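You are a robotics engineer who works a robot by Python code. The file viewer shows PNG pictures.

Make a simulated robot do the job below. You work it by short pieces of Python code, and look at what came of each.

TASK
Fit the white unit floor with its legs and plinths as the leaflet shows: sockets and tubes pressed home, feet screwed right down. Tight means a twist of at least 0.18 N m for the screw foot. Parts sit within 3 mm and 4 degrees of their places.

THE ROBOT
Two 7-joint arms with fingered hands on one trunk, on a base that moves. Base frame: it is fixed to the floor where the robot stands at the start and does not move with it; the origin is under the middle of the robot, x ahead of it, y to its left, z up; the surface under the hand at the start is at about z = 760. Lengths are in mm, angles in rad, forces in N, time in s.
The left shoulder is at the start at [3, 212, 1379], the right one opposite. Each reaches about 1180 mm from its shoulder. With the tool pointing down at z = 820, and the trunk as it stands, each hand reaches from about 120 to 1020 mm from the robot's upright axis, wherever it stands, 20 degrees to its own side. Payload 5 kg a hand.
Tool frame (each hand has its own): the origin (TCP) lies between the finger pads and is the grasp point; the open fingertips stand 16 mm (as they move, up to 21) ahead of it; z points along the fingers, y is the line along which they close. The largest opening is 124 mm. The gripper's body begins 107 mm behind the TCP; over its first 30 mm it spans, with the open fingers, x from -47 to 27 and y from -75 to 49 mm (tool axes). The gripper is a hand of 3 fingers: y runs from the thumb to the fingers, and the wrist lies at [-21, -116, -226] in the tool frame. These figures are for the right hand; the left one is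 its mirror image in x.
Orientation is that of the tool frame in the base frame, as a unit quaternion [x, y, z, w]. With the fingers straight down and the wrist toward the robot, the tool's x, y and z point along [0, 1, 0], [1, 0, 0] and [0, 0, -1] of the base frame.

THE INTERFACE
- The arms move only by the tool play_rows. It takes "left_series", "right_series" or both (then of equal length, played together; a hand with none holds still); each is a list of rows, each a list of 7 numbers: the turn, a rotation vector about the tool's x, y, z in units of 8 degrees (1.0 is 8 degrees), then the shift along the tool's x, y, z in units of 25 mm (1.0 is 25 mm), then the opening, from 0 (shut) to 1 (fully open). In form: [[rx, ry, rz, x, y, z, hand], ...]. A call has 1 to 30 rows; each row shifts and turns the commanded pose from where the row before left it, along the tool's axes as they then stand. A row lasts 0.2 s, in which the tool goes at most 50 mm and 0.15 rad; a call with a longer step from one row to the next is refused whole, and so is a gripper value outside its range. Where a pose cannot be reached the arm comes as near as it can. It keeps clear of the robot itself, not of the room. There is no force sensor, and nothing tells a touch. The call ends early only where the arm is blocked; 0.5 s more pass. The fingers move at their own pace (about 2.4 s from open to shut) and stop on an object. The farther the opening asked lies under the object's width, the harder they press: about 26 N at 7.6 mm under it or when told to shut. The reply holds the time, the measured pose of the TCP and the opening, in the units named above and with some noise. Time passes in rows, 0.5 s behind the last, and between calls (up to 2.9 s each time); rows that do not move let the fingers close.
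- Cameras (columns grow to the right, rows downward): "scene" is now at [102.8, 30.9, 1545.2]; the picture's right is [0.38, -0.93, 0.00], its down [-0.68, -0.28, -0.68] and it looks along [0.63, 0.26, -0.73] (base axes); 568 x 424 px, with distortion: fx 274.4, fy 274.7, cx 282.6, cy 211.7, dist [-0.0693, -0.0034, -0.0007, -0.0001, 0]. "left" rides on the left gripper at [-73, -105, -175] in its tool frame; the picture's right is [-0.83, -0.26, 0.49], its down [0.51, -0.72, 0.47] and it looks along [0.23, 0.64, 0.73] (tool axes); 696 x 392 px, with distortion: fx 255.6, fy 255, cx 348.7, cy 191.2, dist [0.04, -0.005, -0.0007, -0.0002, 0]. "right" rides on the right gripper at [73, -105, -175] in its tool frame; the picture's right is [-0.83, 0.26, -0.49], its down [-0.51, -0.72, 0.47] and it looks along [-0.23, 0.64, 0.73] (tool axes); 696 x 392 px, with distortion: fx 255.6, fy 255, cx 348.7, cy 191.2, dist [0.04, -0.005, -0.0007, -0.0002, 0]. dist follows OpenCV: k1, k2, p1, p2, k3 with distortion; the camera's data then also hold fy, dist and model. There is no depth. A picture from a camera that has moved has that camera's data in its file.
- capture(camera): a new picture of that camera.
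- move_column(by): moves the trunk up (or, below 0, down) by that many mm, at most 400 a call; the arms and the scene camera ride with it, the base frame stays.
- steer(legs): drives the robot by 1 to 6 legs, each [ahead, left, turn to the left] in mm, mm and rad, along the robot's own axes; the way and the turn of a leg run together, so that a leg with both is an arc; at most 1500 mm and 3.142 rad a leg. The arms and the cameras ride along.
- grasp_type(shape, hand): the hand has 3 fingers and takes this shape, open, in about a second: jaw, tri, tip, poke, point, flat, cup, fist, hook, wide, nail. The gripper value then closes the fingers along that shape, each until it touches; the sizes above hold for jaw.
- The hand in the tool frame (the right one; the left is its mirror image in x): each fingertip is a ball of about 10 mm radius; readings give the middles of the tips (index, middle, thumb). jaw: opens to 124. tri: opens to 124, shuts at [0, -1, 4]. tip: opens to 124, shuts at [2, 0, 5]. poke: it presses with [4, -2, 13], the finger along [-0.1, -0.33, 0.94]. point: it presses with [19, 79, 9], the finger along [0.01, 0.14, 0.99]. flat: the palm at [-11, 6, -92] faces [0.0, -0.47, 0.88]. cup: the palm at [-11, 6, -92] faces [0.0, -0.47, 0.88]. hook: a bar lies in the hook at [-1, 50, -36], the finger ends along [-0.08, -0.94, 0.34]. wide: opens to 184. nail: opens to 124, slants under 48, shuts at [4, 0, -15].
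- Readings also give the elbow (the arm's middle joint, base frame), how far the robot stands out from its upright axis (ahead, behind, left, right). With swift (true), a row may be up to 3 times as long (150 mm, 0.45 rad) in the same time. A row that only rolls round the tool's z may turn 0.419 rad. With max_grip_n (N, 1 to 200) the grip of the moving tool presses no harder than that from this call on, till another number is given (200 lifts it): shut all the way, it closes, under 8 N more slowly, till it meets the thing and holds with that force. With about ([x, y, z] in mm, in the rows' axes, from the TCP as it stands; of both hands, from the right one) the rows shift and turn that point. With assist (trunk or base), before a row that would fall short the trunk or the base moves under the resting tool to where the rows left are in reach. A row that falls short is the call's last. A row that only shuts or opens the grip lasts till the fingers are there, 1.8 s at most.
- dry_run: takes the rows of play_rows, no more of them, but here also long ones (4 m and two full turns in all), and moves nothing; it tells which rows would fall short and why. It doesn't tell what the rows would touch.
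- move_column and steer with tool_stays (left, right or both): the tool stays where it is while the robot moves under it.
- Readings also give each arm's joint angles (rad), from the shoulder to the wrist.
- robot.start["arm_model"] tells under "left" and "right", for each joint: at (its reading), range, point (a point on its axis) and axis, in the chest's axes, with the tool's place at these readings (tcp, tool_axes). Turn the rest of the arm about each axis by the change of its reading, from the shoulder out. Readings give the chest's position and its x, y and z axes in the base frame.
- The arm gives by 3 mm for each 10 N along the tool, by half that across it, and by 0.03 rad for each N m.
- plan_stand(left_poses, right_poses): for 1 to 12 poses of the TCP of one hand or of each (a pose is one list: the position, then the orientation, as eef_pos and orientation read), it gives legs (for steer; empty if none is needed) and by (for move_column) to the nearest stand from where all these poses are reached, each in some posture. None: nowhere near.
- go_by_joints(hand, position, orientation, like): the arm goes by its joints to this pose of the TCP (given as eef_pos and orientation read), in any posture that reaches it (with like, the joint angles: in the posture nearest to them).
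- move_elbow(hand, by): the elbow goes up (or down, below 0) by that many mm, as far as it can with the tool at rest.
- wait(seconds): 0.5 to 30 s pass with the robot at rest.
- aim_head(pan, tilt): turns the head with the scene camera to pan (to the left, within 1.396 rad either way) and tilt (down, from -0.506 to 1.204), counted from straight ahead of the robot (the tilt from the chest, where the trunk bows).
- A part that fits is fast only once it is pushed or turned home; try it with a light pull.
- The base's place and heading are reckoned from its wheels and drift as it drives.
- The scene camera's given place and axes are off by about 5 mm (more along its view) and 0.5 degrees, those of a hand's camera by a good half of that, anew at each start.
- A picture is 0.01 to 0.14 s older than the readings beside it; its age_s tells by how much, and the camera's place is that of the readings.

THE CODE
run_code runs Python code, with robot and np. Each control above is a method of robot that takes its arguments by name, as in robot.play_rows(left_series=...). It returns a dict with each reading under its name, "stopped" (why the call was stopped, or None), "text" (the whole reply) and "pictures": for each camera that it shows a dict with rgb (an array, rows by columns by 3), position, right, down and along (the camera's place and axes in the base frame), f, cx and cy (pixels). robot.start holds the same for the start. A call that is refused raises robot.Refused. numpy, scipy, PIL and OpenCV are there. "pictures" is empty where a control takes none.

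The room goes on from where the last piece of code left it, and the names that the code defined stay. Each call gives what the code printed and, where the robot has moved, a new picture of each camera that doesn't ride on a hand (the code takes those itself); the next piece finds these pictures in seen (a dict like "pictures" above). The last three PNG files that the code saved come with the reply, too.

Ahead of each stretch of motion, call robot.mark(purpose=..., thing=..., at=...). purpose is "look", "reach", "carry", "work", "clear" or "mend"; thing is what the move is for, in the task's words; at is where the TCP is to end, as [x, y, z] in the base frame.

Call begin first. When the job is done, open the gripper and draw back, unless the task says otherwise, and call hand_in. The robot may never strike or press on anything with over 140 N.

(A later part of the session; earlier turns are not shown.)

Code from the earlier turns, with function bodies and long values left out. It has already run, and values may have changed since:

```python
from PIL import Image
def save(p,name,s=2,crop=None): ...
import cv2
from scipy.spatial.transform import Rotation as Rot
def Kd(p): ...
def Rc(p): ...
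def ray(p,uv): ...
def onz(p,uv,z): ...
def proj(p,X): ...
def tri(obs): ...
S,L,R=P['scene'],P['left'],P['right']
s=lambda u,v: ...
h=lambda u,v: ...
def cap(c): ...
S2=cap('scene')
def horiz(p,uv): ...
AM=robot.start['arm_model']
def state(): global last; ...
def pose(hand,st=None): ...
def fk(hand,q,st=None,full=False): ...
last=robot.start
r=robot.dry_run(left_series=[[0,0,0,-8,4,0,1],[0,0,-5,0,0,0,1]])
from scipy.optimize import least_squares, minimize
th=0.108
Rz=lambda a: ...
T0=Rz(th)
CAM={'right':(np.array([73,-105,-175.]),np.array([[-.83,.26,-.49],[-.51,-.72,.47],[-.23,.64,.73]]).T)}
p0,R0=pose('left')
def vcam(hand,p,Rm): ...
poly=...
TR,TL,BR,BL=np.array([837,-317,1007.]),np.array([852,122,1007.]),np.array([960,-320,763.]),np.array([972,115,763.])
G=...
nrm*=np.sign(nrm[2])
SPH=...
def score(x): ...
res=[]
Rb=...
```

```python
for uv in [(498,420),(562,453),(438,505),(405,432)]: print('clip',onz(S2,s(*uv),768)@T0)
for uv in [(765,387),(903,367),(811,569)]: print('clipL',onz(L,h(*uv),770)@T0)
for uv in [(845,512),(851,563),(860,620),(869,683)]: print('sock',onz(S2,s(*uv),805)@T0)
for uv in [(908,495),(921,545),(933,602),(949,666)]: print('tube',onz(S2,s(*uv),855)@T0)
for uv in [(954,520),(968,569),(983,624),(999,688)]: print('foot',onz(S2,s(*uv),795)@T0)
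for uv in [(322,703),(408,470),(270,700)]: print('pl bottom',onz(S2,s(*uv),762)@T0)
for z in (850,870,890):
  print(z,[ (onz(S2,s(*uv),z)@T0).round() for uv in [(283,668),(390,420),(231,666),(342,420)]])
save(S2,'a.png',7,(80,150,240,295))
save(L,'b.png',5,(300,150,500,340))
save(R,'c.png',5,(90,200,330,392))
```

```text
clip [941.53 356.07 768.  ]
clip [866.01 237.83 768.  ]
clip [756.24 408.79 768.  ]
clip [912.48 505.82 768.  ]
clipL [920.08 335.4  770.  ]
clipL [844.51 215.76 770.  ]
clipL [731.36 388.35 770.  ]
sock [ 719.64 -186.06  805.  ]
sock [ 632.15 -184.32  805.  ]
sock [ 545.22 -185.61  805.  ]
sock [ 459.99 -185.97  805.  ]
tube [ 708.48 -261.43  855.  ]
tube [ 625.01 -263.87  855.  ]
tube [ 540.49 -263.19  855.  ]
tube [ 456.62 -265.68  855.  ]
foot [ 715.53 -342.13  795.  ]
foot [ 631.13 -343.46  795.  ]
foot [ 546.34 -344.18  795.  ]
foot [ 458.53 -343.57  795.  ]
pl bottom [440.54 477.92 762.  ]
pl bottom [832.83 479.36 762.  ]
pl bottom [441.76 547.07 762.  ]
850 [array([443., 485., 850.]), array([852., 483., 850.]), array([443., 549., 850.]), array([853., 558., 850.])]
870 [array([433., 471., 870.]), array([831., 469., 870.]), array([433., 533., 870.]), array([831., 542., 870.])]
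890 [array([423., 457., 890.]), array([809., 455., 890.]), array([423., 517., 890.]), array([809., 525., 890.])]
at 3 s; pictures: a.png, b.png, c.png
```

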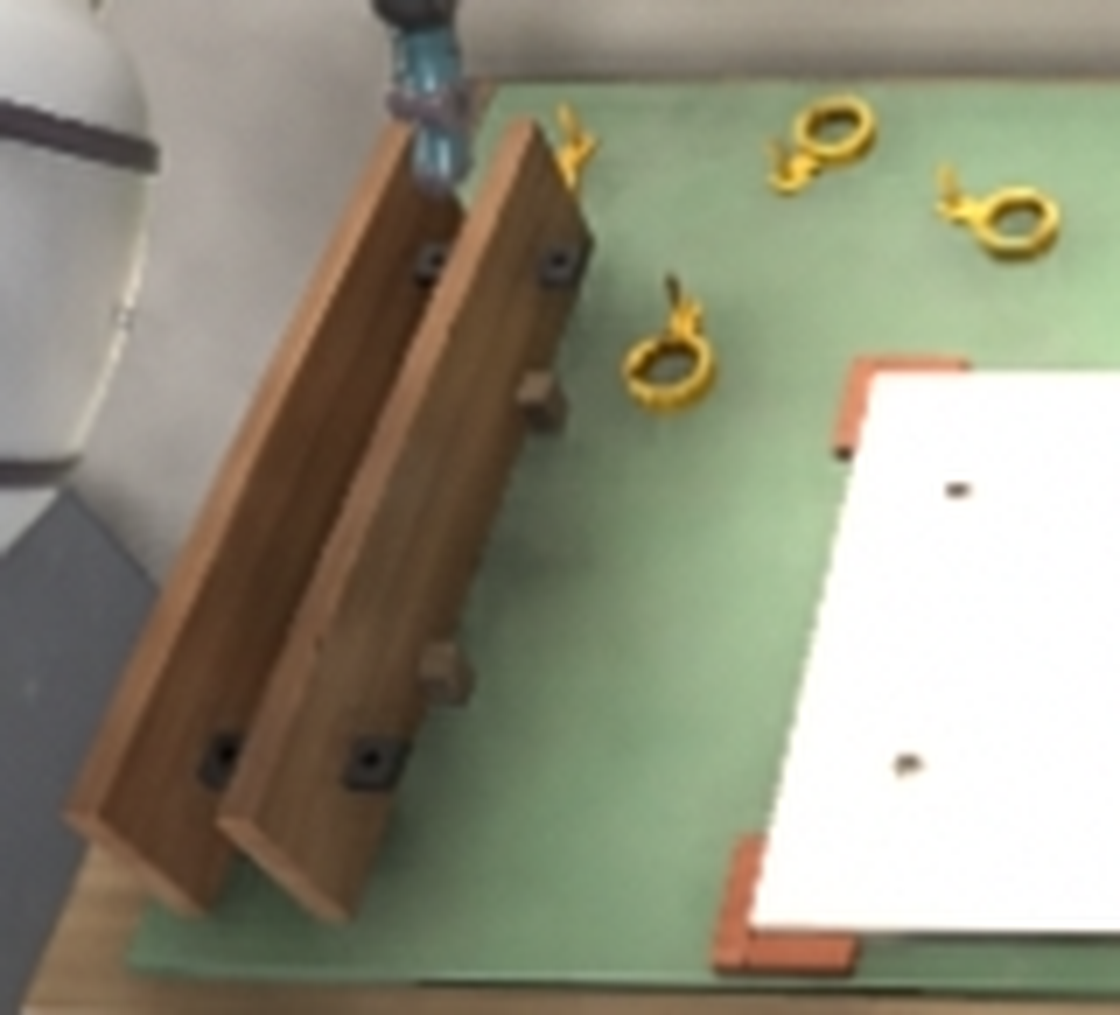

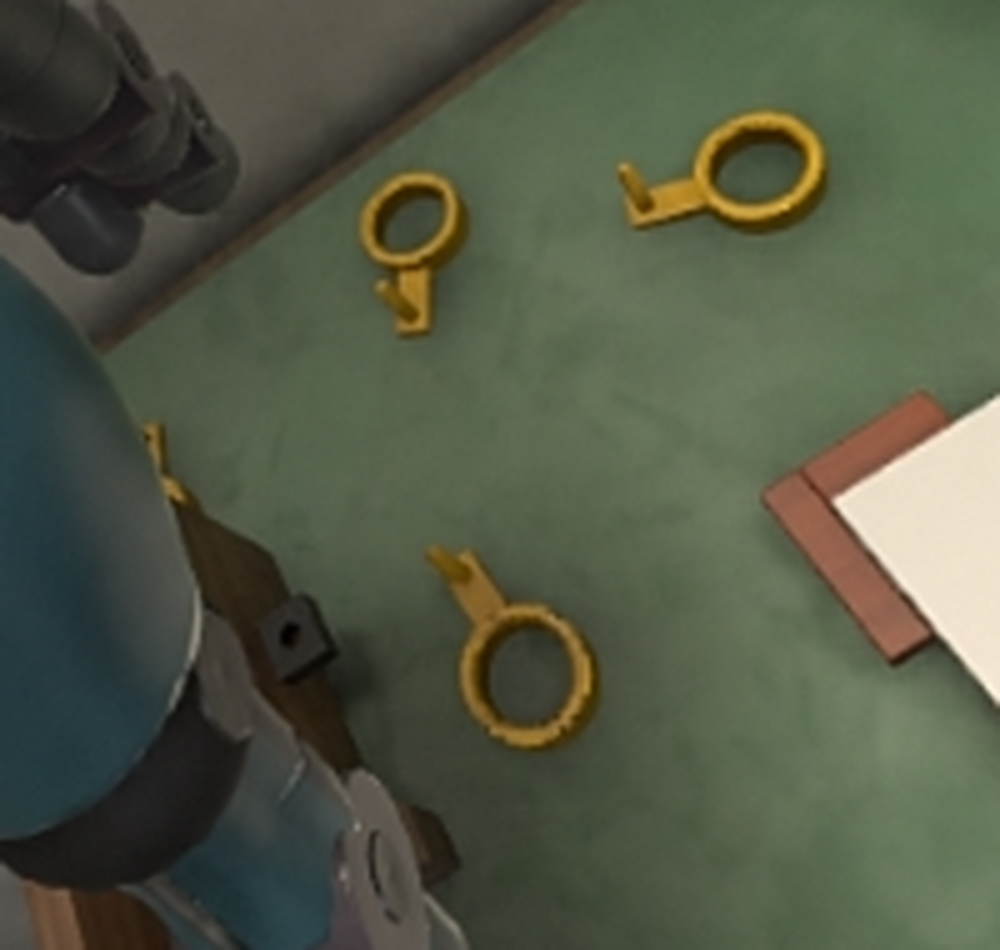

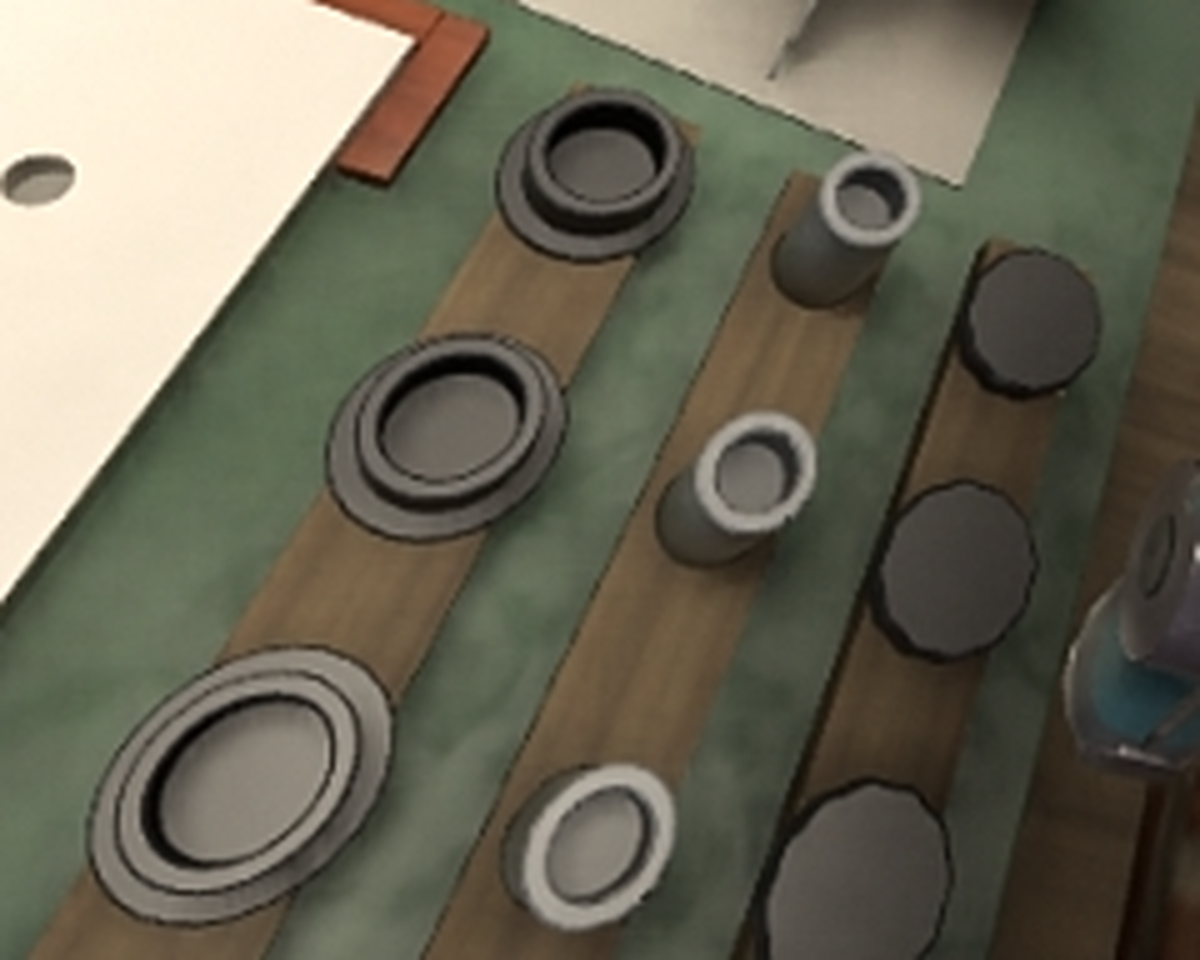

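```python
tgt=T0@np.array([70,195,0.])
print(tgt)
# arc leg: way and turn run together
d=Rz(-0.055)@(tgt-np.array([2,-2.6,0]))
robot.mark(purpose="reach",thing="standing place at the unit floor",at=[736,29,1085])
r=robot.steer(legs=[[float(d[0]),float(d[1]),0.11]]); last=r
print(r['text'])
```

```text
[ 48.57 201.41   0.  ]
clock: 5.4
left_eef_pos: [640.0, 705.0, 1040.8]
left_orientation: [0.667, 0.745, 0.0, 0.0]
left_width: 123.6
left_shape: jaw
left_fingertips: [[-9.0, 71.0, 3.8], [16.8, 70.9, 5.4], [0.2, -71.6, 1.5]]
left_joint angles: [0.445, 0.653, 0.059, 1.897, 0.637, -1.55, 0.15]
left_elbow: [145.9, 717.1, 1031.6]
right_eef_pos: [734.5, 33.1, 1085.2]
right_orientation: [0.667, 0.745, 0.001, -0.001]
right_width: 123.6
right_shape: jaw
right_fingertips: [[8.4, 71.2, 3.9], [-15.4, 71.8, 5.2], [0.2, -71.6, 2.4]]
right_joint angles: [0.616, 0.295, -0.103, 2.011, 0.284, -1.819, 0.222]
right_elbow: [337.3, -120.0, 992.9]
trunk travel left (down, up): [-563.0, 0.0]
robot x, y, heading: [46.2, 202.3, 0.111]
stands out: [762.0, 260.0, 588.0, 425.0]
chest position: [28.6, 196.3, 1381.8]
chest axes: [[0.9871, 0.1098, -0.1168], [-0.1104, 0.9939, 0.0012], [0.1163, 0.0118, 0.9931]]
head pan, tilt: [0.122, 0.902]
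at 5 s; pictures: scene
```

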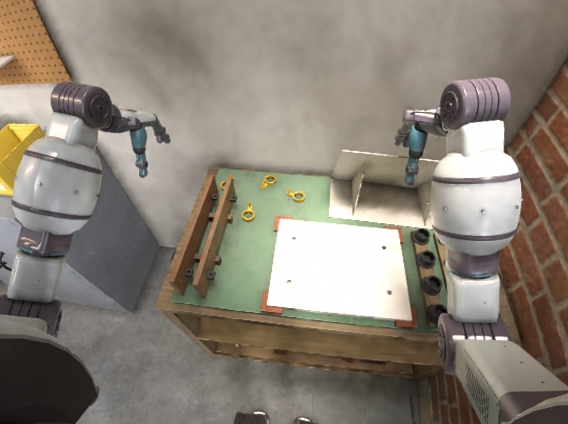

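```python
LOG=[]
def snap(c):
    p=cap(c); p['cam']=c; p['st']={k:v for k,v in last.items() if k not in('pictures','text')}; LOG.append(p); p['id']=len(LOG)-1; return p
S3=snap('scene');L3=snap('left');R3=snap('right')
save(S3,'a.png',2.5);save(L3,'b.png',2);save(R3,'c.png',2)
for uv in [(294,238),(386,246),(289,281),(389,292)]: print('hole',onz(S3,uv,778)@T0)
def score2(q):
    p,Rm,pts,ax=fk('right',q,full=True); p=p@T0;Rm=T0.T@Rm;pts=pts@T0
    rg=np.array(AM['right']['range'])
    c=vcam('right',p,Rm); d=G-c['position']; dist=np.linalg.norm(d,axis=1)
    if ((d@c['along'])/dist).min()<0.3: return 1e3
    uv=proj(c,G); pen=0
    pen+=np.sum(np.maximum(0,8-uv)+np.maximum(0,uv-[688,384]))
    pen+=sum(max(0,8+cv2.pointPolygonTest(poly,(float(a),float(b)),True)) for a,b in uv)
    W=SPH[:,:3]@Rm.T+p
    pen+=5*np.sum(np.maximum(0,W[:,0]+SPH[:,3]-(995-25)))
    pen+=5*np.sum(np.maximum(0,1007+30-(W[:,2]-SPH[:,3])))
    pen+=500*np.sum(np.maximum(0,rg[:,0]+.15-q)+np.maximum(0,q-rg[:,1]+.15))+500*max(0,0.45-q[3])
    pen+=max(0,-300-pts[3,1])
    dens=(-d@nrm)/dist**2*255
    return pen*0.02-np.mean(dens)-dens.min()
def ik(hand,p,Rm,q0,w=0.5,st=None):
    rg=np.array(AM[hand]['range'])
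    def f(q):
        a,b=fk(hand,q,st); return np.r_[a-p,200*Rot.from_matrix(Rm.T@b).as_rotvec(),w*(q-q0)]
    o=least_squares(f,np.clip(q0,rg[:,0]+.031,rg[:,1]-.031),bounds=(rg[:,0]+.03,rg[:,1]-.03)); return o.x,np.linalg.norm(o.fun[:6])
q0=np.array(last['right_joint angles']); sol=[]
for k in (1,2,3):
    q,e=ik('right',T0@res[k][0],T0@res[k][1],q0)
    for it in range(3):
        o=minimize(score2,q,method='Nelder-Mead',options=dict(maxfev=800,initial_simplex=np.vstack([q,q+np.eye(7)*.1])));q=o.x
    p,Rm,pts,ax=fk('right',q,full=True); sol.append((q,p,Rm))
    print(e,o.fun,q,'tcp',p@T0,'elbow',pts[3]@T0,'wrist',pts[5]@T0,'cam',vcam('right',p,Rm)['position']@T0);print(T0.T@Rm)
```

```text
hole [662.86 225.34 778.  ]
hole [667.89 -75.06 778.  ]
hole [510.59 225.04 778.  ]
hole [509.91 -68.3  778.  ]
0.005361935102765645 -0.2349989454856542 [ 1.08 -0.25  0.03  1.27 -1.02 -1.86 -0.04] tcp [ 864.73  -25.11 1182.19] elbow [ 471.42   96.71 1143.59] wrist [ 841.01  124.53 1386.58] cam [ 865.04  163.87 1290.6 ]
[[ 0.36  0.86 -0.37]
 [ 0.72 -0.51 -0.47]
 [-0.59 -0.09 -0.8 ]]
0.006951241247495816 -0.5024777501761446 [ 1.62  0.67 -1.54  1.2   1.6  -1.86  2.03] tcp [ 807.24  -73.64 1094.06] elbow [ 467.18 -287.47 1353.31] wrist [ 866.65  -95.99 1340.42] cam [ 939.83  -72.08 1266.92]
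[[ 0.95 -0.11 -0.29]
 [ 0.06 -0.85  0.53]
 [-0.31 -0.52 -0.8 ]]
0.007287343648246384 -0.3908408594392292 [ 1.53 -0.12  1.08  0.99 -1.24 -1.83  0.19] tcp [ 862.46 -236.38 1183.37] elbow [ 545.32    8.86 1320.34] wrist [ 875.28 -263.44 1436.  ] cam [ 939.3  -196.64 1383.31]
[[ 0.83  0.43 -0.36]
 [ 0.56 -0.71  0.43]
 [-0.07 -0.56 -0.83]]
at 5 s; pictures: a.png, b.png, c.png
```

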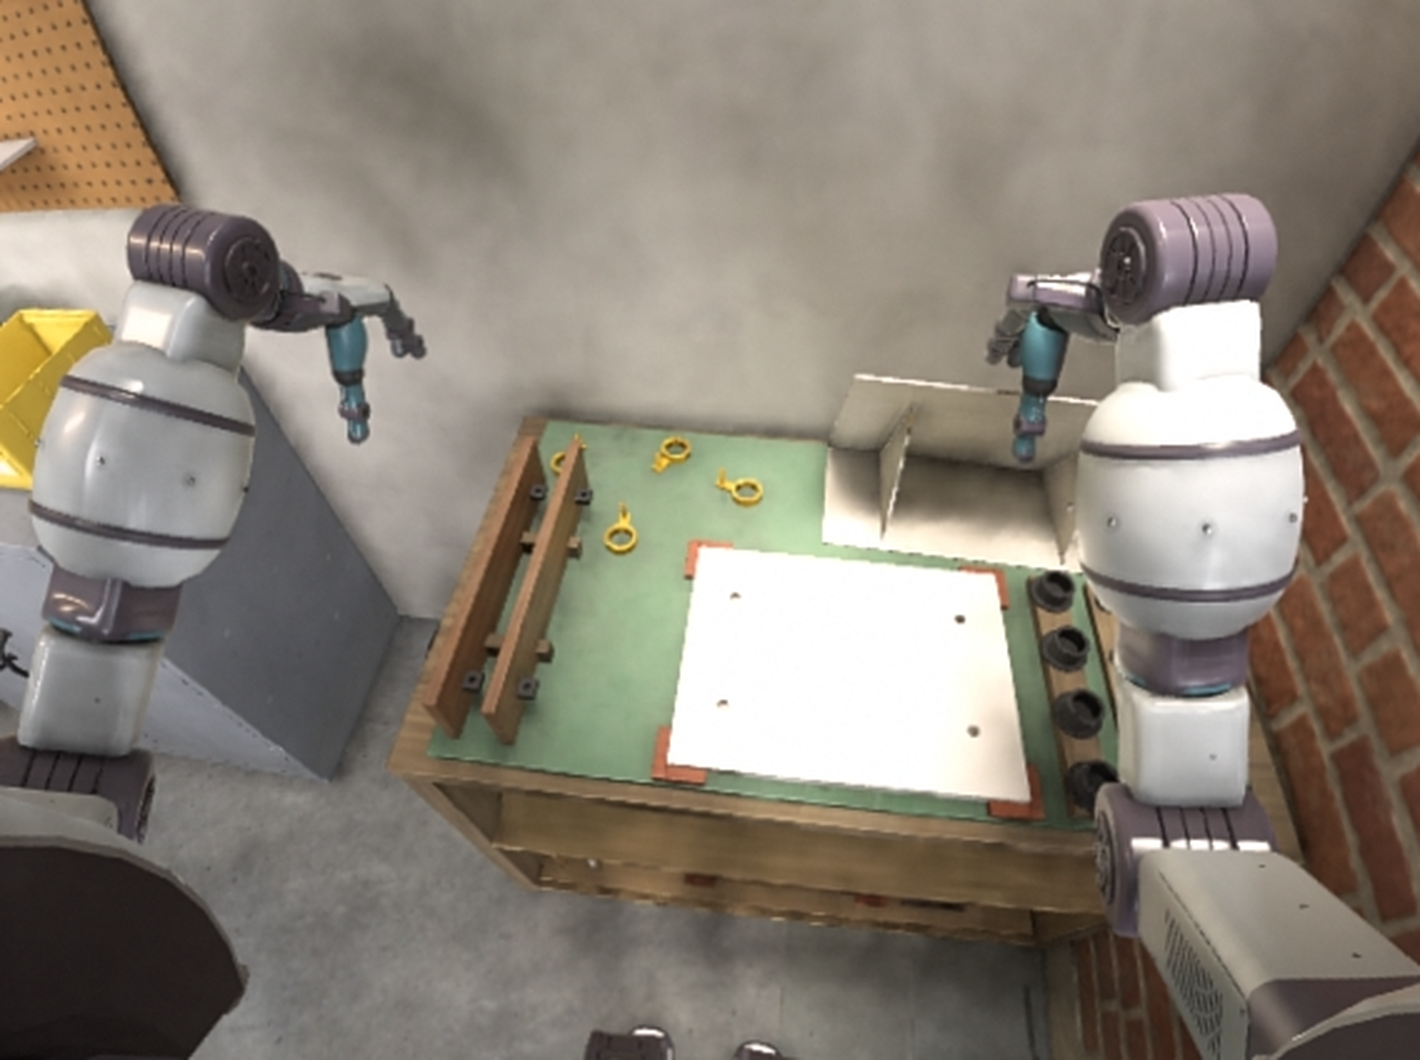

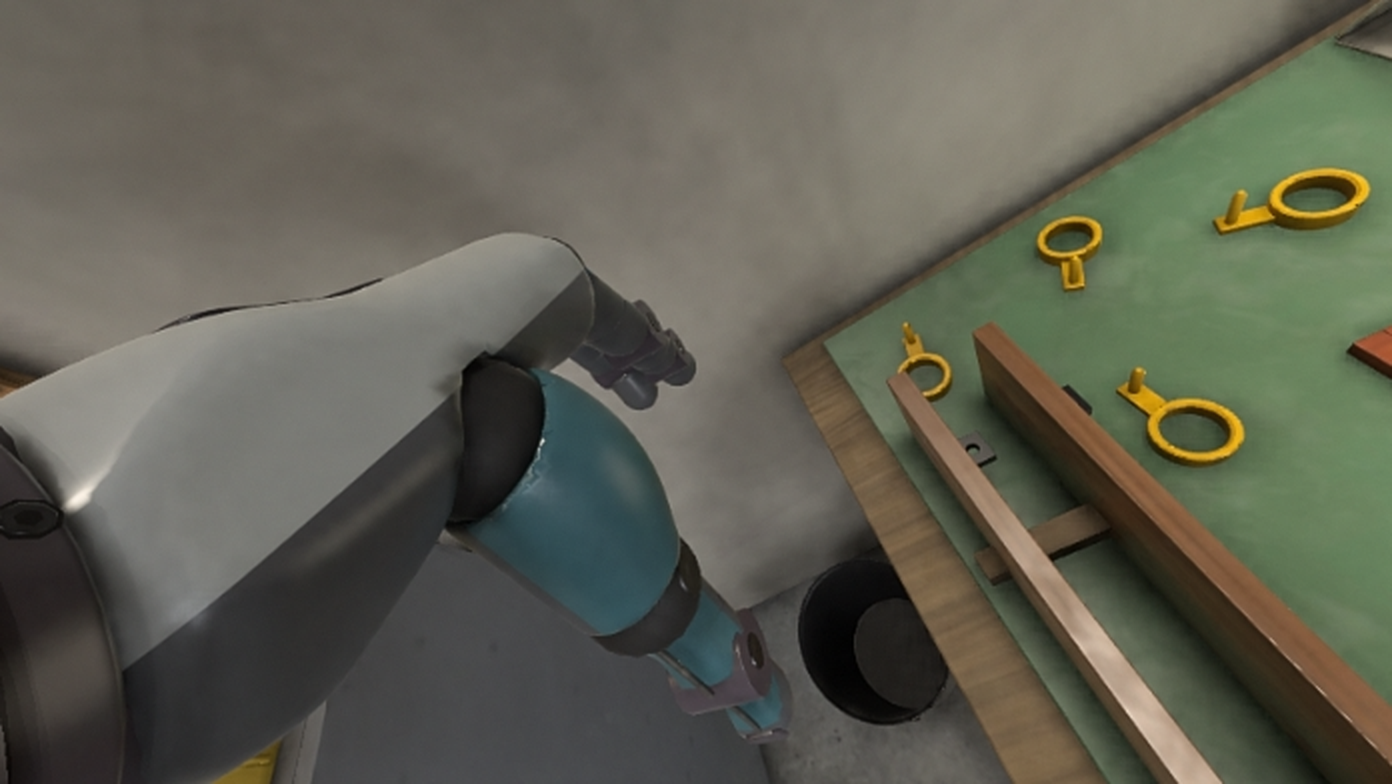

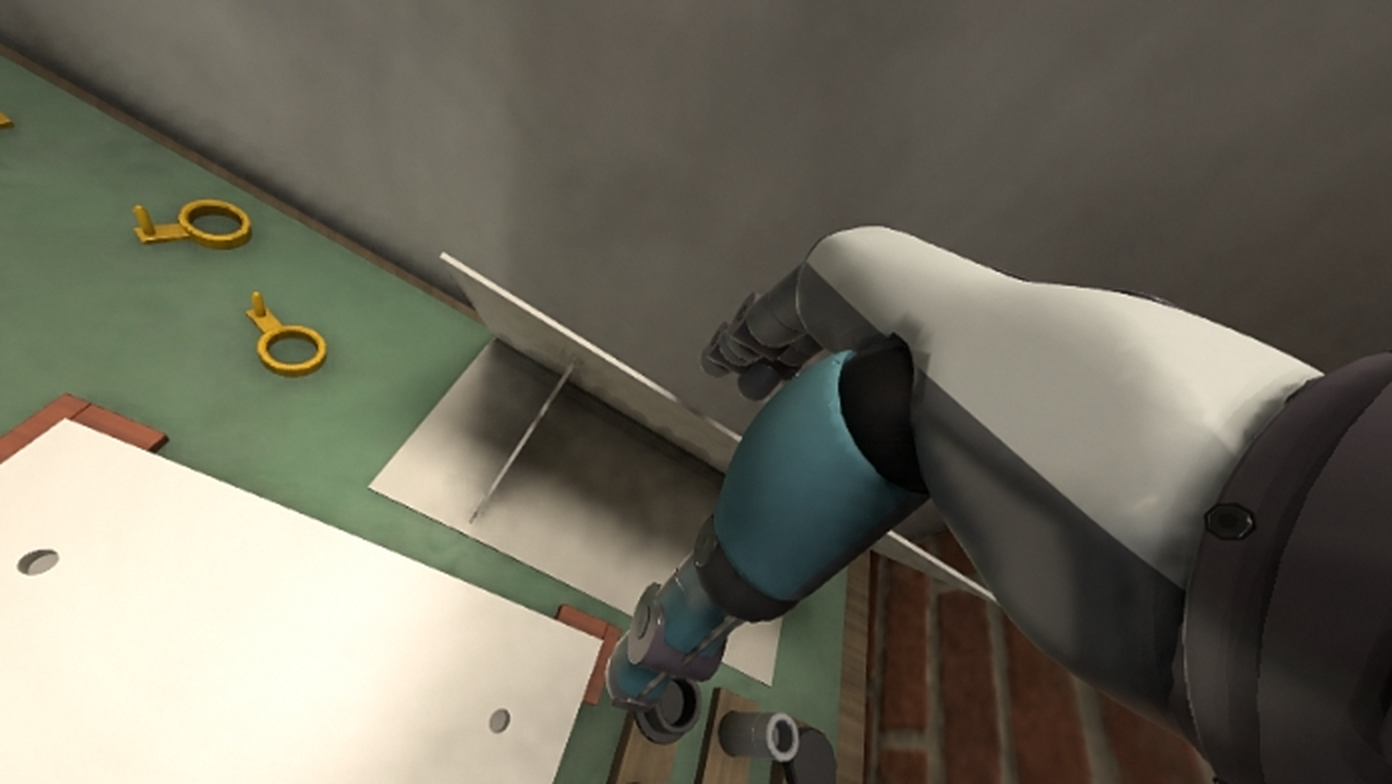

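```python
from scipy.interpolate import CubicSpline
from scipy.spatial.transform import Slerp
CMD={hd:pose(hd) for hd in('left','right')}; OPEN={'left':1.0,'right':1.0}
DOWN=np.array([[0,1,0],[1,0,0],[0,0,-1.]])
def W(u,v,z): return T0@np.array([u,v,z],float)
def Y(deg): return T0@Rz(np.radians(deg))@DOWN
def path(start,wps,o0,vmax=42,wmax=0.135,blend=25,nmin=1,ease=True):
    """wps: list of (p,R,open or None). returns poses per row"""
    Ps=[start[0]];Rs=[start[1]];Os=[o0]
    for p,Rm,o in wps:
        Ps.append(np.array(p,float));Rs.append(Rm if Rm is not None else Rs[-1]);Os.append(Os[-1] if o is None else o)
    dP=[Ps[0]];dR=[Rot.from_matrix(Rs[0]).as_quat()];dO=[Os[0]]
    for i in range(1,len(Ps)):
        rv=Rot.from_matrix(Rs[i-1].T@Rs[i]).as_rotvec()
        c=max(np.linalg.norm(Ps[i]-Ps[i-1])/vmax,np.linalg.norm(rv)/wmax,0.05); n=max(1,int(np.ceil(c*40)))
        for t in np.arange(1,n+1)/n:
            dP.append(Ps[i-1]+(Ps[i]-Ps[i-1])*t);dR.append(Rot.from_matrix(Rs[i-1]@Rot.from_rotvec(rv*t).as_matrix()).as_quat());dO.append(Os[i-1]+(Os[i]-Os[i-1])*t)
    dP=np.array(dP);dR=np.array(dR);dO=np.array(dO);N=len(dP)-1
    for i in range(1,N+1):
        if dR[i]@dR[i-1]<0: dR[i]*=-1
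    b=int(blend/vmax*40)
    sP=dP.copy();sR=dR.copy()
    for i in range(N+1):
        k=min(b,i,N-i); sP[i]=dP[i-k:i+k+1].mean(0); sR[i]=dR[i-k:i+k+1].mean(0)
    tot=N/40
    n=max(nmin,int(np.ceil(tot+(1.0 if ease and tot>1 else 0)-1e-6)))
    v=np.ones(n)
    if ease and n>2: v[0]=v[-1]=0.5
    sfr=np.cumsum(v)/v.sum()*N
    I=np.arange(N+1)
    out=[]
    for x in sfr:
        out.append((np.array([np.interp(x,I,sP[:,j]) for j in range(3)]),Rot.from_quat([np.interp(x,I,sR[:,j]) for j in range(4)]).as_matrix(),float(np.interp(x,I,dO))))
    return out
def torows(start,poses):
    p,Rm=start;rows=[]
    for p2,R2,o in poses:
        rv=Rot.from_matrix(Rm.T@R2).as_rotvec();d=Rm.T@(p2-p)
        rows.append([float(x) for x in np.r_[np.degrees(rv)/8,d/25,min(1,max(0,o))]]);p,Rm=p2,R2
    return rows
def dry(hand,poses):
    r=robot.dry_run(**{hand+'_series':torows(CMD[hand],poses)}); print(len(poses),r['text']); return r
def show(hand):
    p,Rm=pose(hand); e=p-CMD[hand][0]
    print(hand,'t',last['clock'],'tcp',p@T0,'err',e@T0,'rot',np.degrees(Rot.from_matrix(Rm@CMD[hand][1].T).as_rotvec())@T0,'w',last[hand+'_width'],'\n   elbow',np.array(last[hand+'_elbow'])@T0,'q',last[hand+'_joint angles'],'chest',last['chest position'],'STOP' if last['stopped'] else '',last['stopped'] or '')
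def play(left=None,right=None,quiet=False,**kw):
    global last
    D={k:list(v) for k,v in(('left',left),('right',right)) if v}
    n=max(len(v) for v in D.values())
    for v in D.values(): v+= [v[-1]]*(n-len(v))
    for i in range(0,n,30):
        a={k+'_series':torows(CMD[k],v[i:i+30]) for k,v in D.items()}
        last=robot.play_rows(**a,**kw)
        for k,v in D.items(): e=v[i:i+30][-1]; CMD[k]=(e[0],e[1]); OPEN[k]=e[2]
        if last['stopped']: print(last['text']); break
    if not quiet:
        for k in D: show(k)
    return last
def mk(hand,wps,**kw): return path(CMD[hand],wps,OPEN[hand],**kw)
def mark(pu,th,at): robot.mark(purpose=pu,thing=th,at=[round(float(x)) for x in at])
q,pl,Rl=sol[1]
pa=mk('right',[(pl,Rl,1.0)]); dry('right',pa)
print([x for x in robot.dry_run(right_series=[[0,0,0,0,0,0,1]]).items()])
```

```text
14 every row is in reach
right fingertips at the last pose, as now bent (base frame): [[816.0, -43.0, 1051.0], [792.0, -48.0, 1058.0], [811.0, 76.0, 1130.0]]
[('stopped', None), ('text', 'every row is in reach\nright fingertips at the last pose, as now bent (base frame): [[804.0, 50.0, 1081.0], [808.0, 25.0, 1080.0], [663.0, 25.0, 1083.0]]'), ('every row is in reach', ''), ('right fingertips at the last pose, as now bent (base frame)', [[804.0, 50.0, 1081.0], [808.0, 25.0, 1080.0], [663.0, 25.0, 1083.0]]), ('pictures', {})]
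at 5 s; pictures: scene
```

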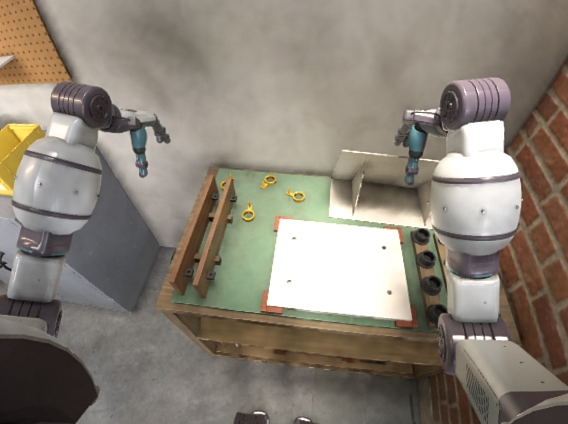

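```python
cl=[]
for p,Rm,o in pa:
    Wp=(SPH[:,:3]@Rm.T+p)@T0; cl.append(((Wp[:,0]+SPH[:,3]).max().round(),(Wp[:,2]-SPH[:,3]).min().round()))
print(np.array(cl).T)
assert max(c[0] for c in cl)<975 and min(c[1] for c in cl)>1025
mark("look","leaflet",pl)
play(right=pa)
F=[snap('right') for i in range(6)]
A=dict(F[0]);A['rgb']=np.mean([f['rgb'] for f in F],0).astype(np.uint8)
save(A,'a.png',2)
```

```text
[[ 834.  841.  845.  849.  851.  853.  857.  859.  880.  903.  925.  945.  962.  970.]
 [1065. 1062. 1059. 1056. 1053. 1050. 1047. 1044. 1042. 1040. 1039. 1038. 1037. 1037.]]
right t 9.5 tcp [ 806.52  -72.16 1093.7 ] err [-0.72  1.49 -0.36] rot [-0.3   0.27  0.43] w 123.7 
   elbow [ 467.21 -274.76 1293.5 ] q [1.45, 0.641, -1.215, 1.196, 1.386, -2.011, 2.018] chest [29.9, 198.1, 1380.4]
at 9 s; pictures: scene, a.png
```

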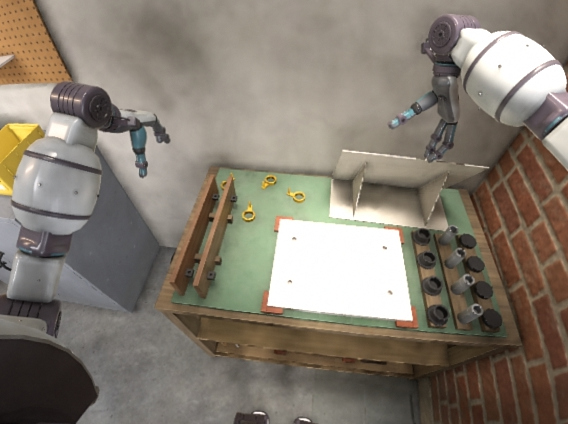

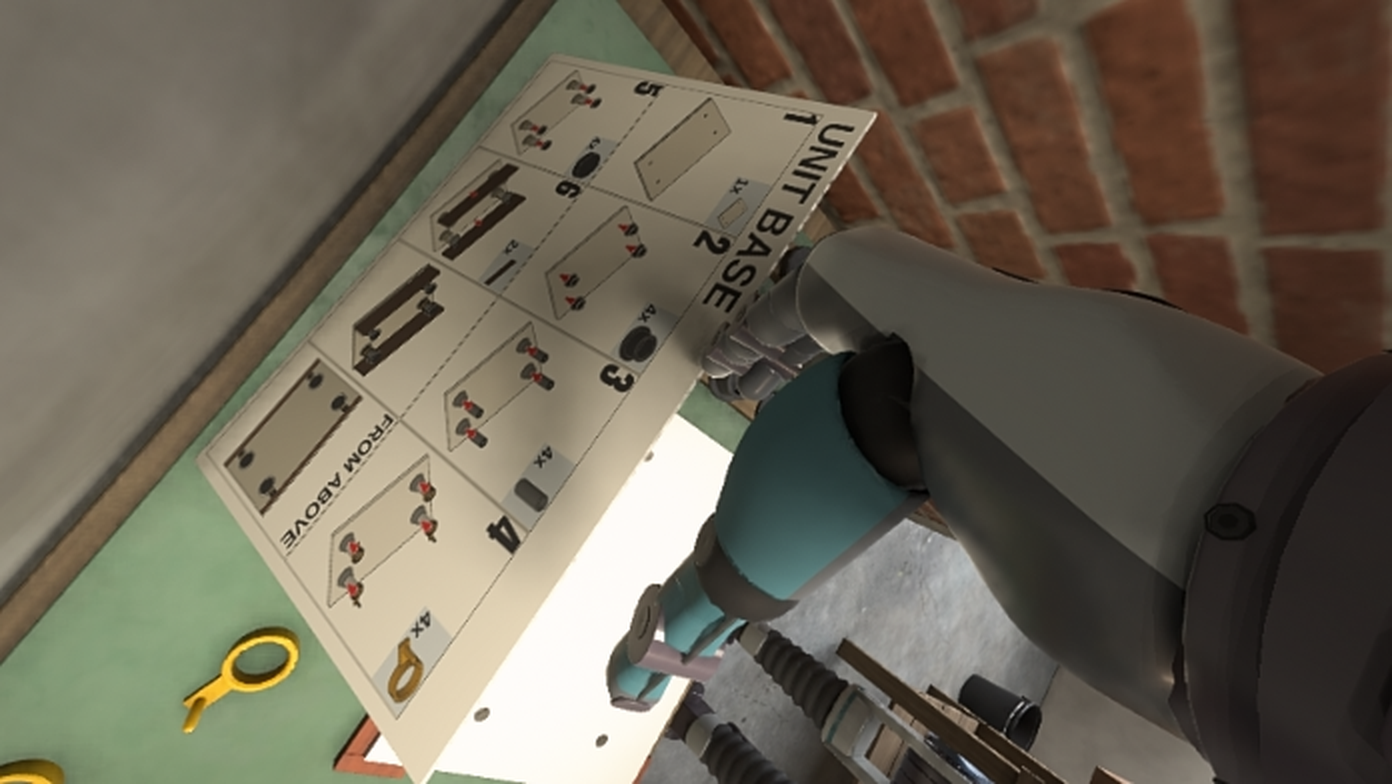

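```python
F+=[snap('right') for i in range(10)]
A['rgb']=np.mean([f['rgb'] for f in F],0).astype(np.uint8)
S4=snap('scene'); R4=A
K,d=Kd(A)
src=np.array([h(877,112),h(423,787),h(198,457),h(553,55)],np.float32)
und=cv2.undistortPoints(src[:,None],K,d)[:,0]
Wd,Hd=1760,1100
H=cv2.getPerspectiveTransform(np.array([[0,0],[Wd,0],[Wd,Hd],[0,Hd]],np.float32),und.astype(np.float32))
gx,gy=np.meshgrid(np.arange(Wd),np.arange(Hd))
n=cv2.perspectiveTransform(np.stack([gx,gy],-1).reshape(-1,1,2).astype(np.float32),H)[:,0]
uv=cv2.projectPoints(np.c_[n,np.ones(len(n))],np.zeros(3),np.zeros(3),K,d)[0].reshape(Hd,Wd,2).astype(np.float32)
im=cv2.remap(A['rgb'],uv[...,0],uv[...,1],cv2.INTER_LANCZOS4)
im=np.clip(im*1.5,0,255).astype(np.uint8)
Image.fromarray(im).save('a.png')
Image.fromarray(im[130:620,880:]).resize((1584,882),Image.LANCZOS).save('b.png')
Image.fromarray(im[600:,440:]).resize((1716,650),Image.LANCZOS).save('c.png')
```

```text
at 9 s; pictures: a.png, b.png, c.png
```

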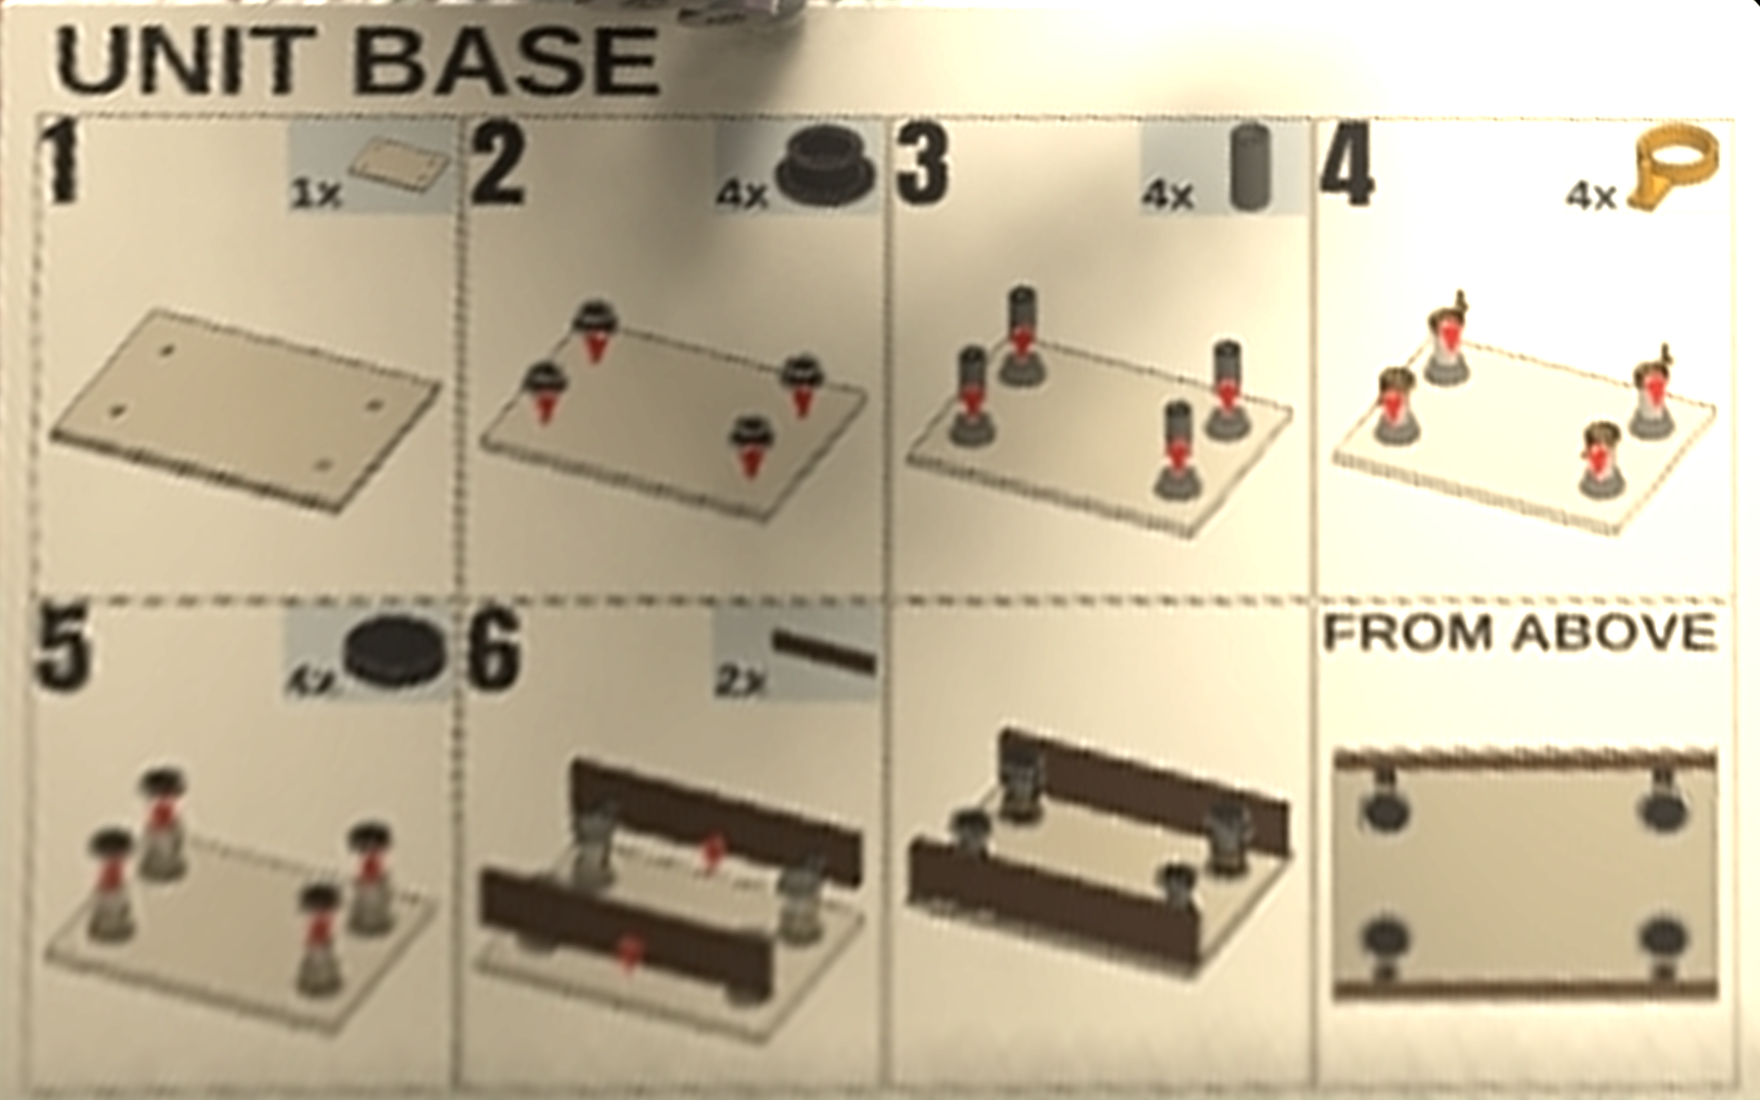

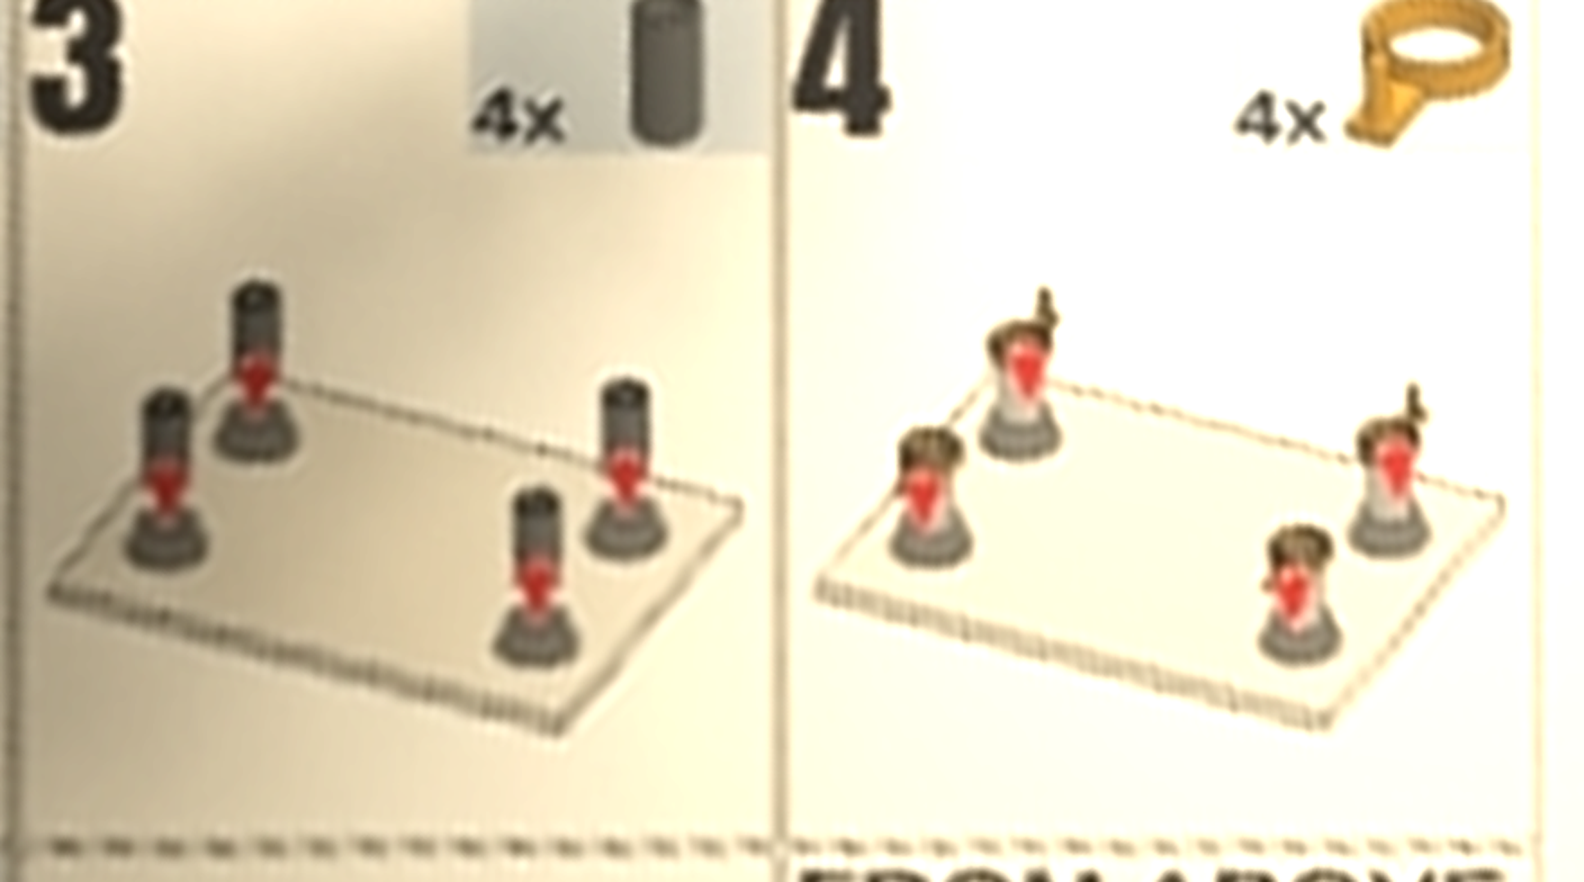

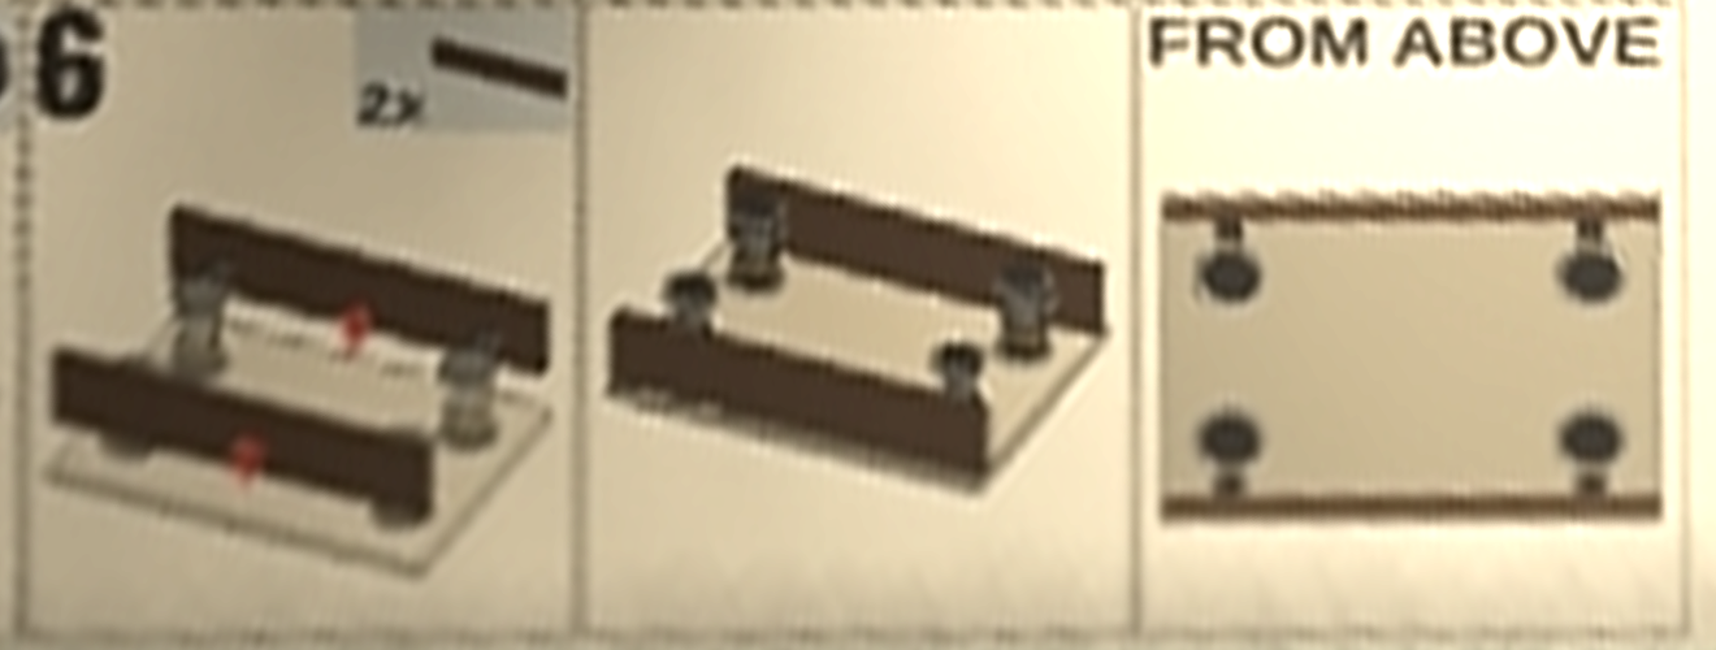

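```python
print(np.array([f['position'] for f in F])[:6]); print(np.array([f['along'] for f in F])[:4]*1000)
for p in [R3,F[0],F[-1],L3]:
    a,b=pose(p['cam'],p['st']); print(b.T@(p['position']-a), (b.T@Rc(p)).ravel()*100)
print(CAM['right'][1].ravel()*100,CAM['left'][1].ravel()*100)
print(last['text'])
print(robot.capture(camera='right')['text'])
save(S4,'a.png',6,(390,210,520,345))
save(S4,'b.png',6,(250,205,440,335))
```

```text
[[ 942.1   31.8 1264.6]
 [ 942.1   31.8 1264.6]
 [ 942.1   31.8 1264.6]
 [ 942.1   31.8 1264.6]
 [ 942.1   31.8 1264.6]
 [ 942.1   31.8 1264.6]]
[[-487.8 -230.8 -841.8]
 [-487.8 -230.8 -841.8]
 [-487.8 -230.8 -841.8]
 [-487.8 -230.8 -841.8]]
[  73.05 -105.42 -174.91] [-82.99 -50.73 -23.23  26.2  -72.2   64.04 -49.26  47.05  73.21]
[  72.87 -104.5  -175.52] [-83.2  -50.48 -23.02  26.16 -72.28  63.96 -48.93  47.19  73.34]
[  72.87 -104.5  -175.52] [-83.2  -50.48 -23.02  26.16 -72.28  63.96 -48.93  47.19  73.34]
[ -74.73 -103.76 -176.1 ] [-82.95  50.77  23.28 -26.23 -72.21  64.01  49.3   47.    73.21]
[-83.05 -50.66 -23.17  26.05 -72.08  64.24 -49.24  47.31  73.05] [-82.95  50.8   23.2  -26.17 -72.05  64.21  49.34  47.19  73.07]
clock: 9.5
left_eef_pos: [640.6, 706.8, 1038.2]
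left_orientation: [0.667, 0.745, 0.0, 0.0]
left_width: 123.6
left_shape: jaw
left_fingertips: [[-9.0, 71.0, 3.8], [16.8, 70.9, 5.4], [0.2, -71.6, 1.5]]
left_joint angles: [0.447, 0.653, 0.061, 1.899, 0.637, -1.55, 0.15]
left_elbow: [149.1, 719.3, 1030.3]
right_eef_pos: [809.6, 15.2, 1093.7]
right_orientation: [0.947, 0.04, -0.177, -0.264]
right_width: 123.7
right_shape: jaw
right_fingertips: [[8.4, 71.2, 3.9], [-15.4, 71.8, 5.2], [0.2, -71.6, 2.4]]
right_joint angles: [1.45, 0.641, -1.215, 1.196, 1.386, -2.011, 2.018]
right_elbow: [494.1, -222.8, 1293.5]
right joints allow a turn about the tool's z of: [0.698, -3.491]
trunk travel left (down, up): [-563.0, 0.0]
robot x, y, heading: [46.3, 202.7, 0.111]
stands out: [898.0, 260.0, 589.0, 561.0]
chest position: [29.9, 198.1, 1380.4]
chest axes: [[0.9868, 0.1098, -0.1194], [-0.1106, 0.9939, 0.0], [0.1186, 0.0132, 0.9928]]
head pan, tilt: [0.122, 0.902]
taken
at 9 s; pictures: a.png, b.png
```

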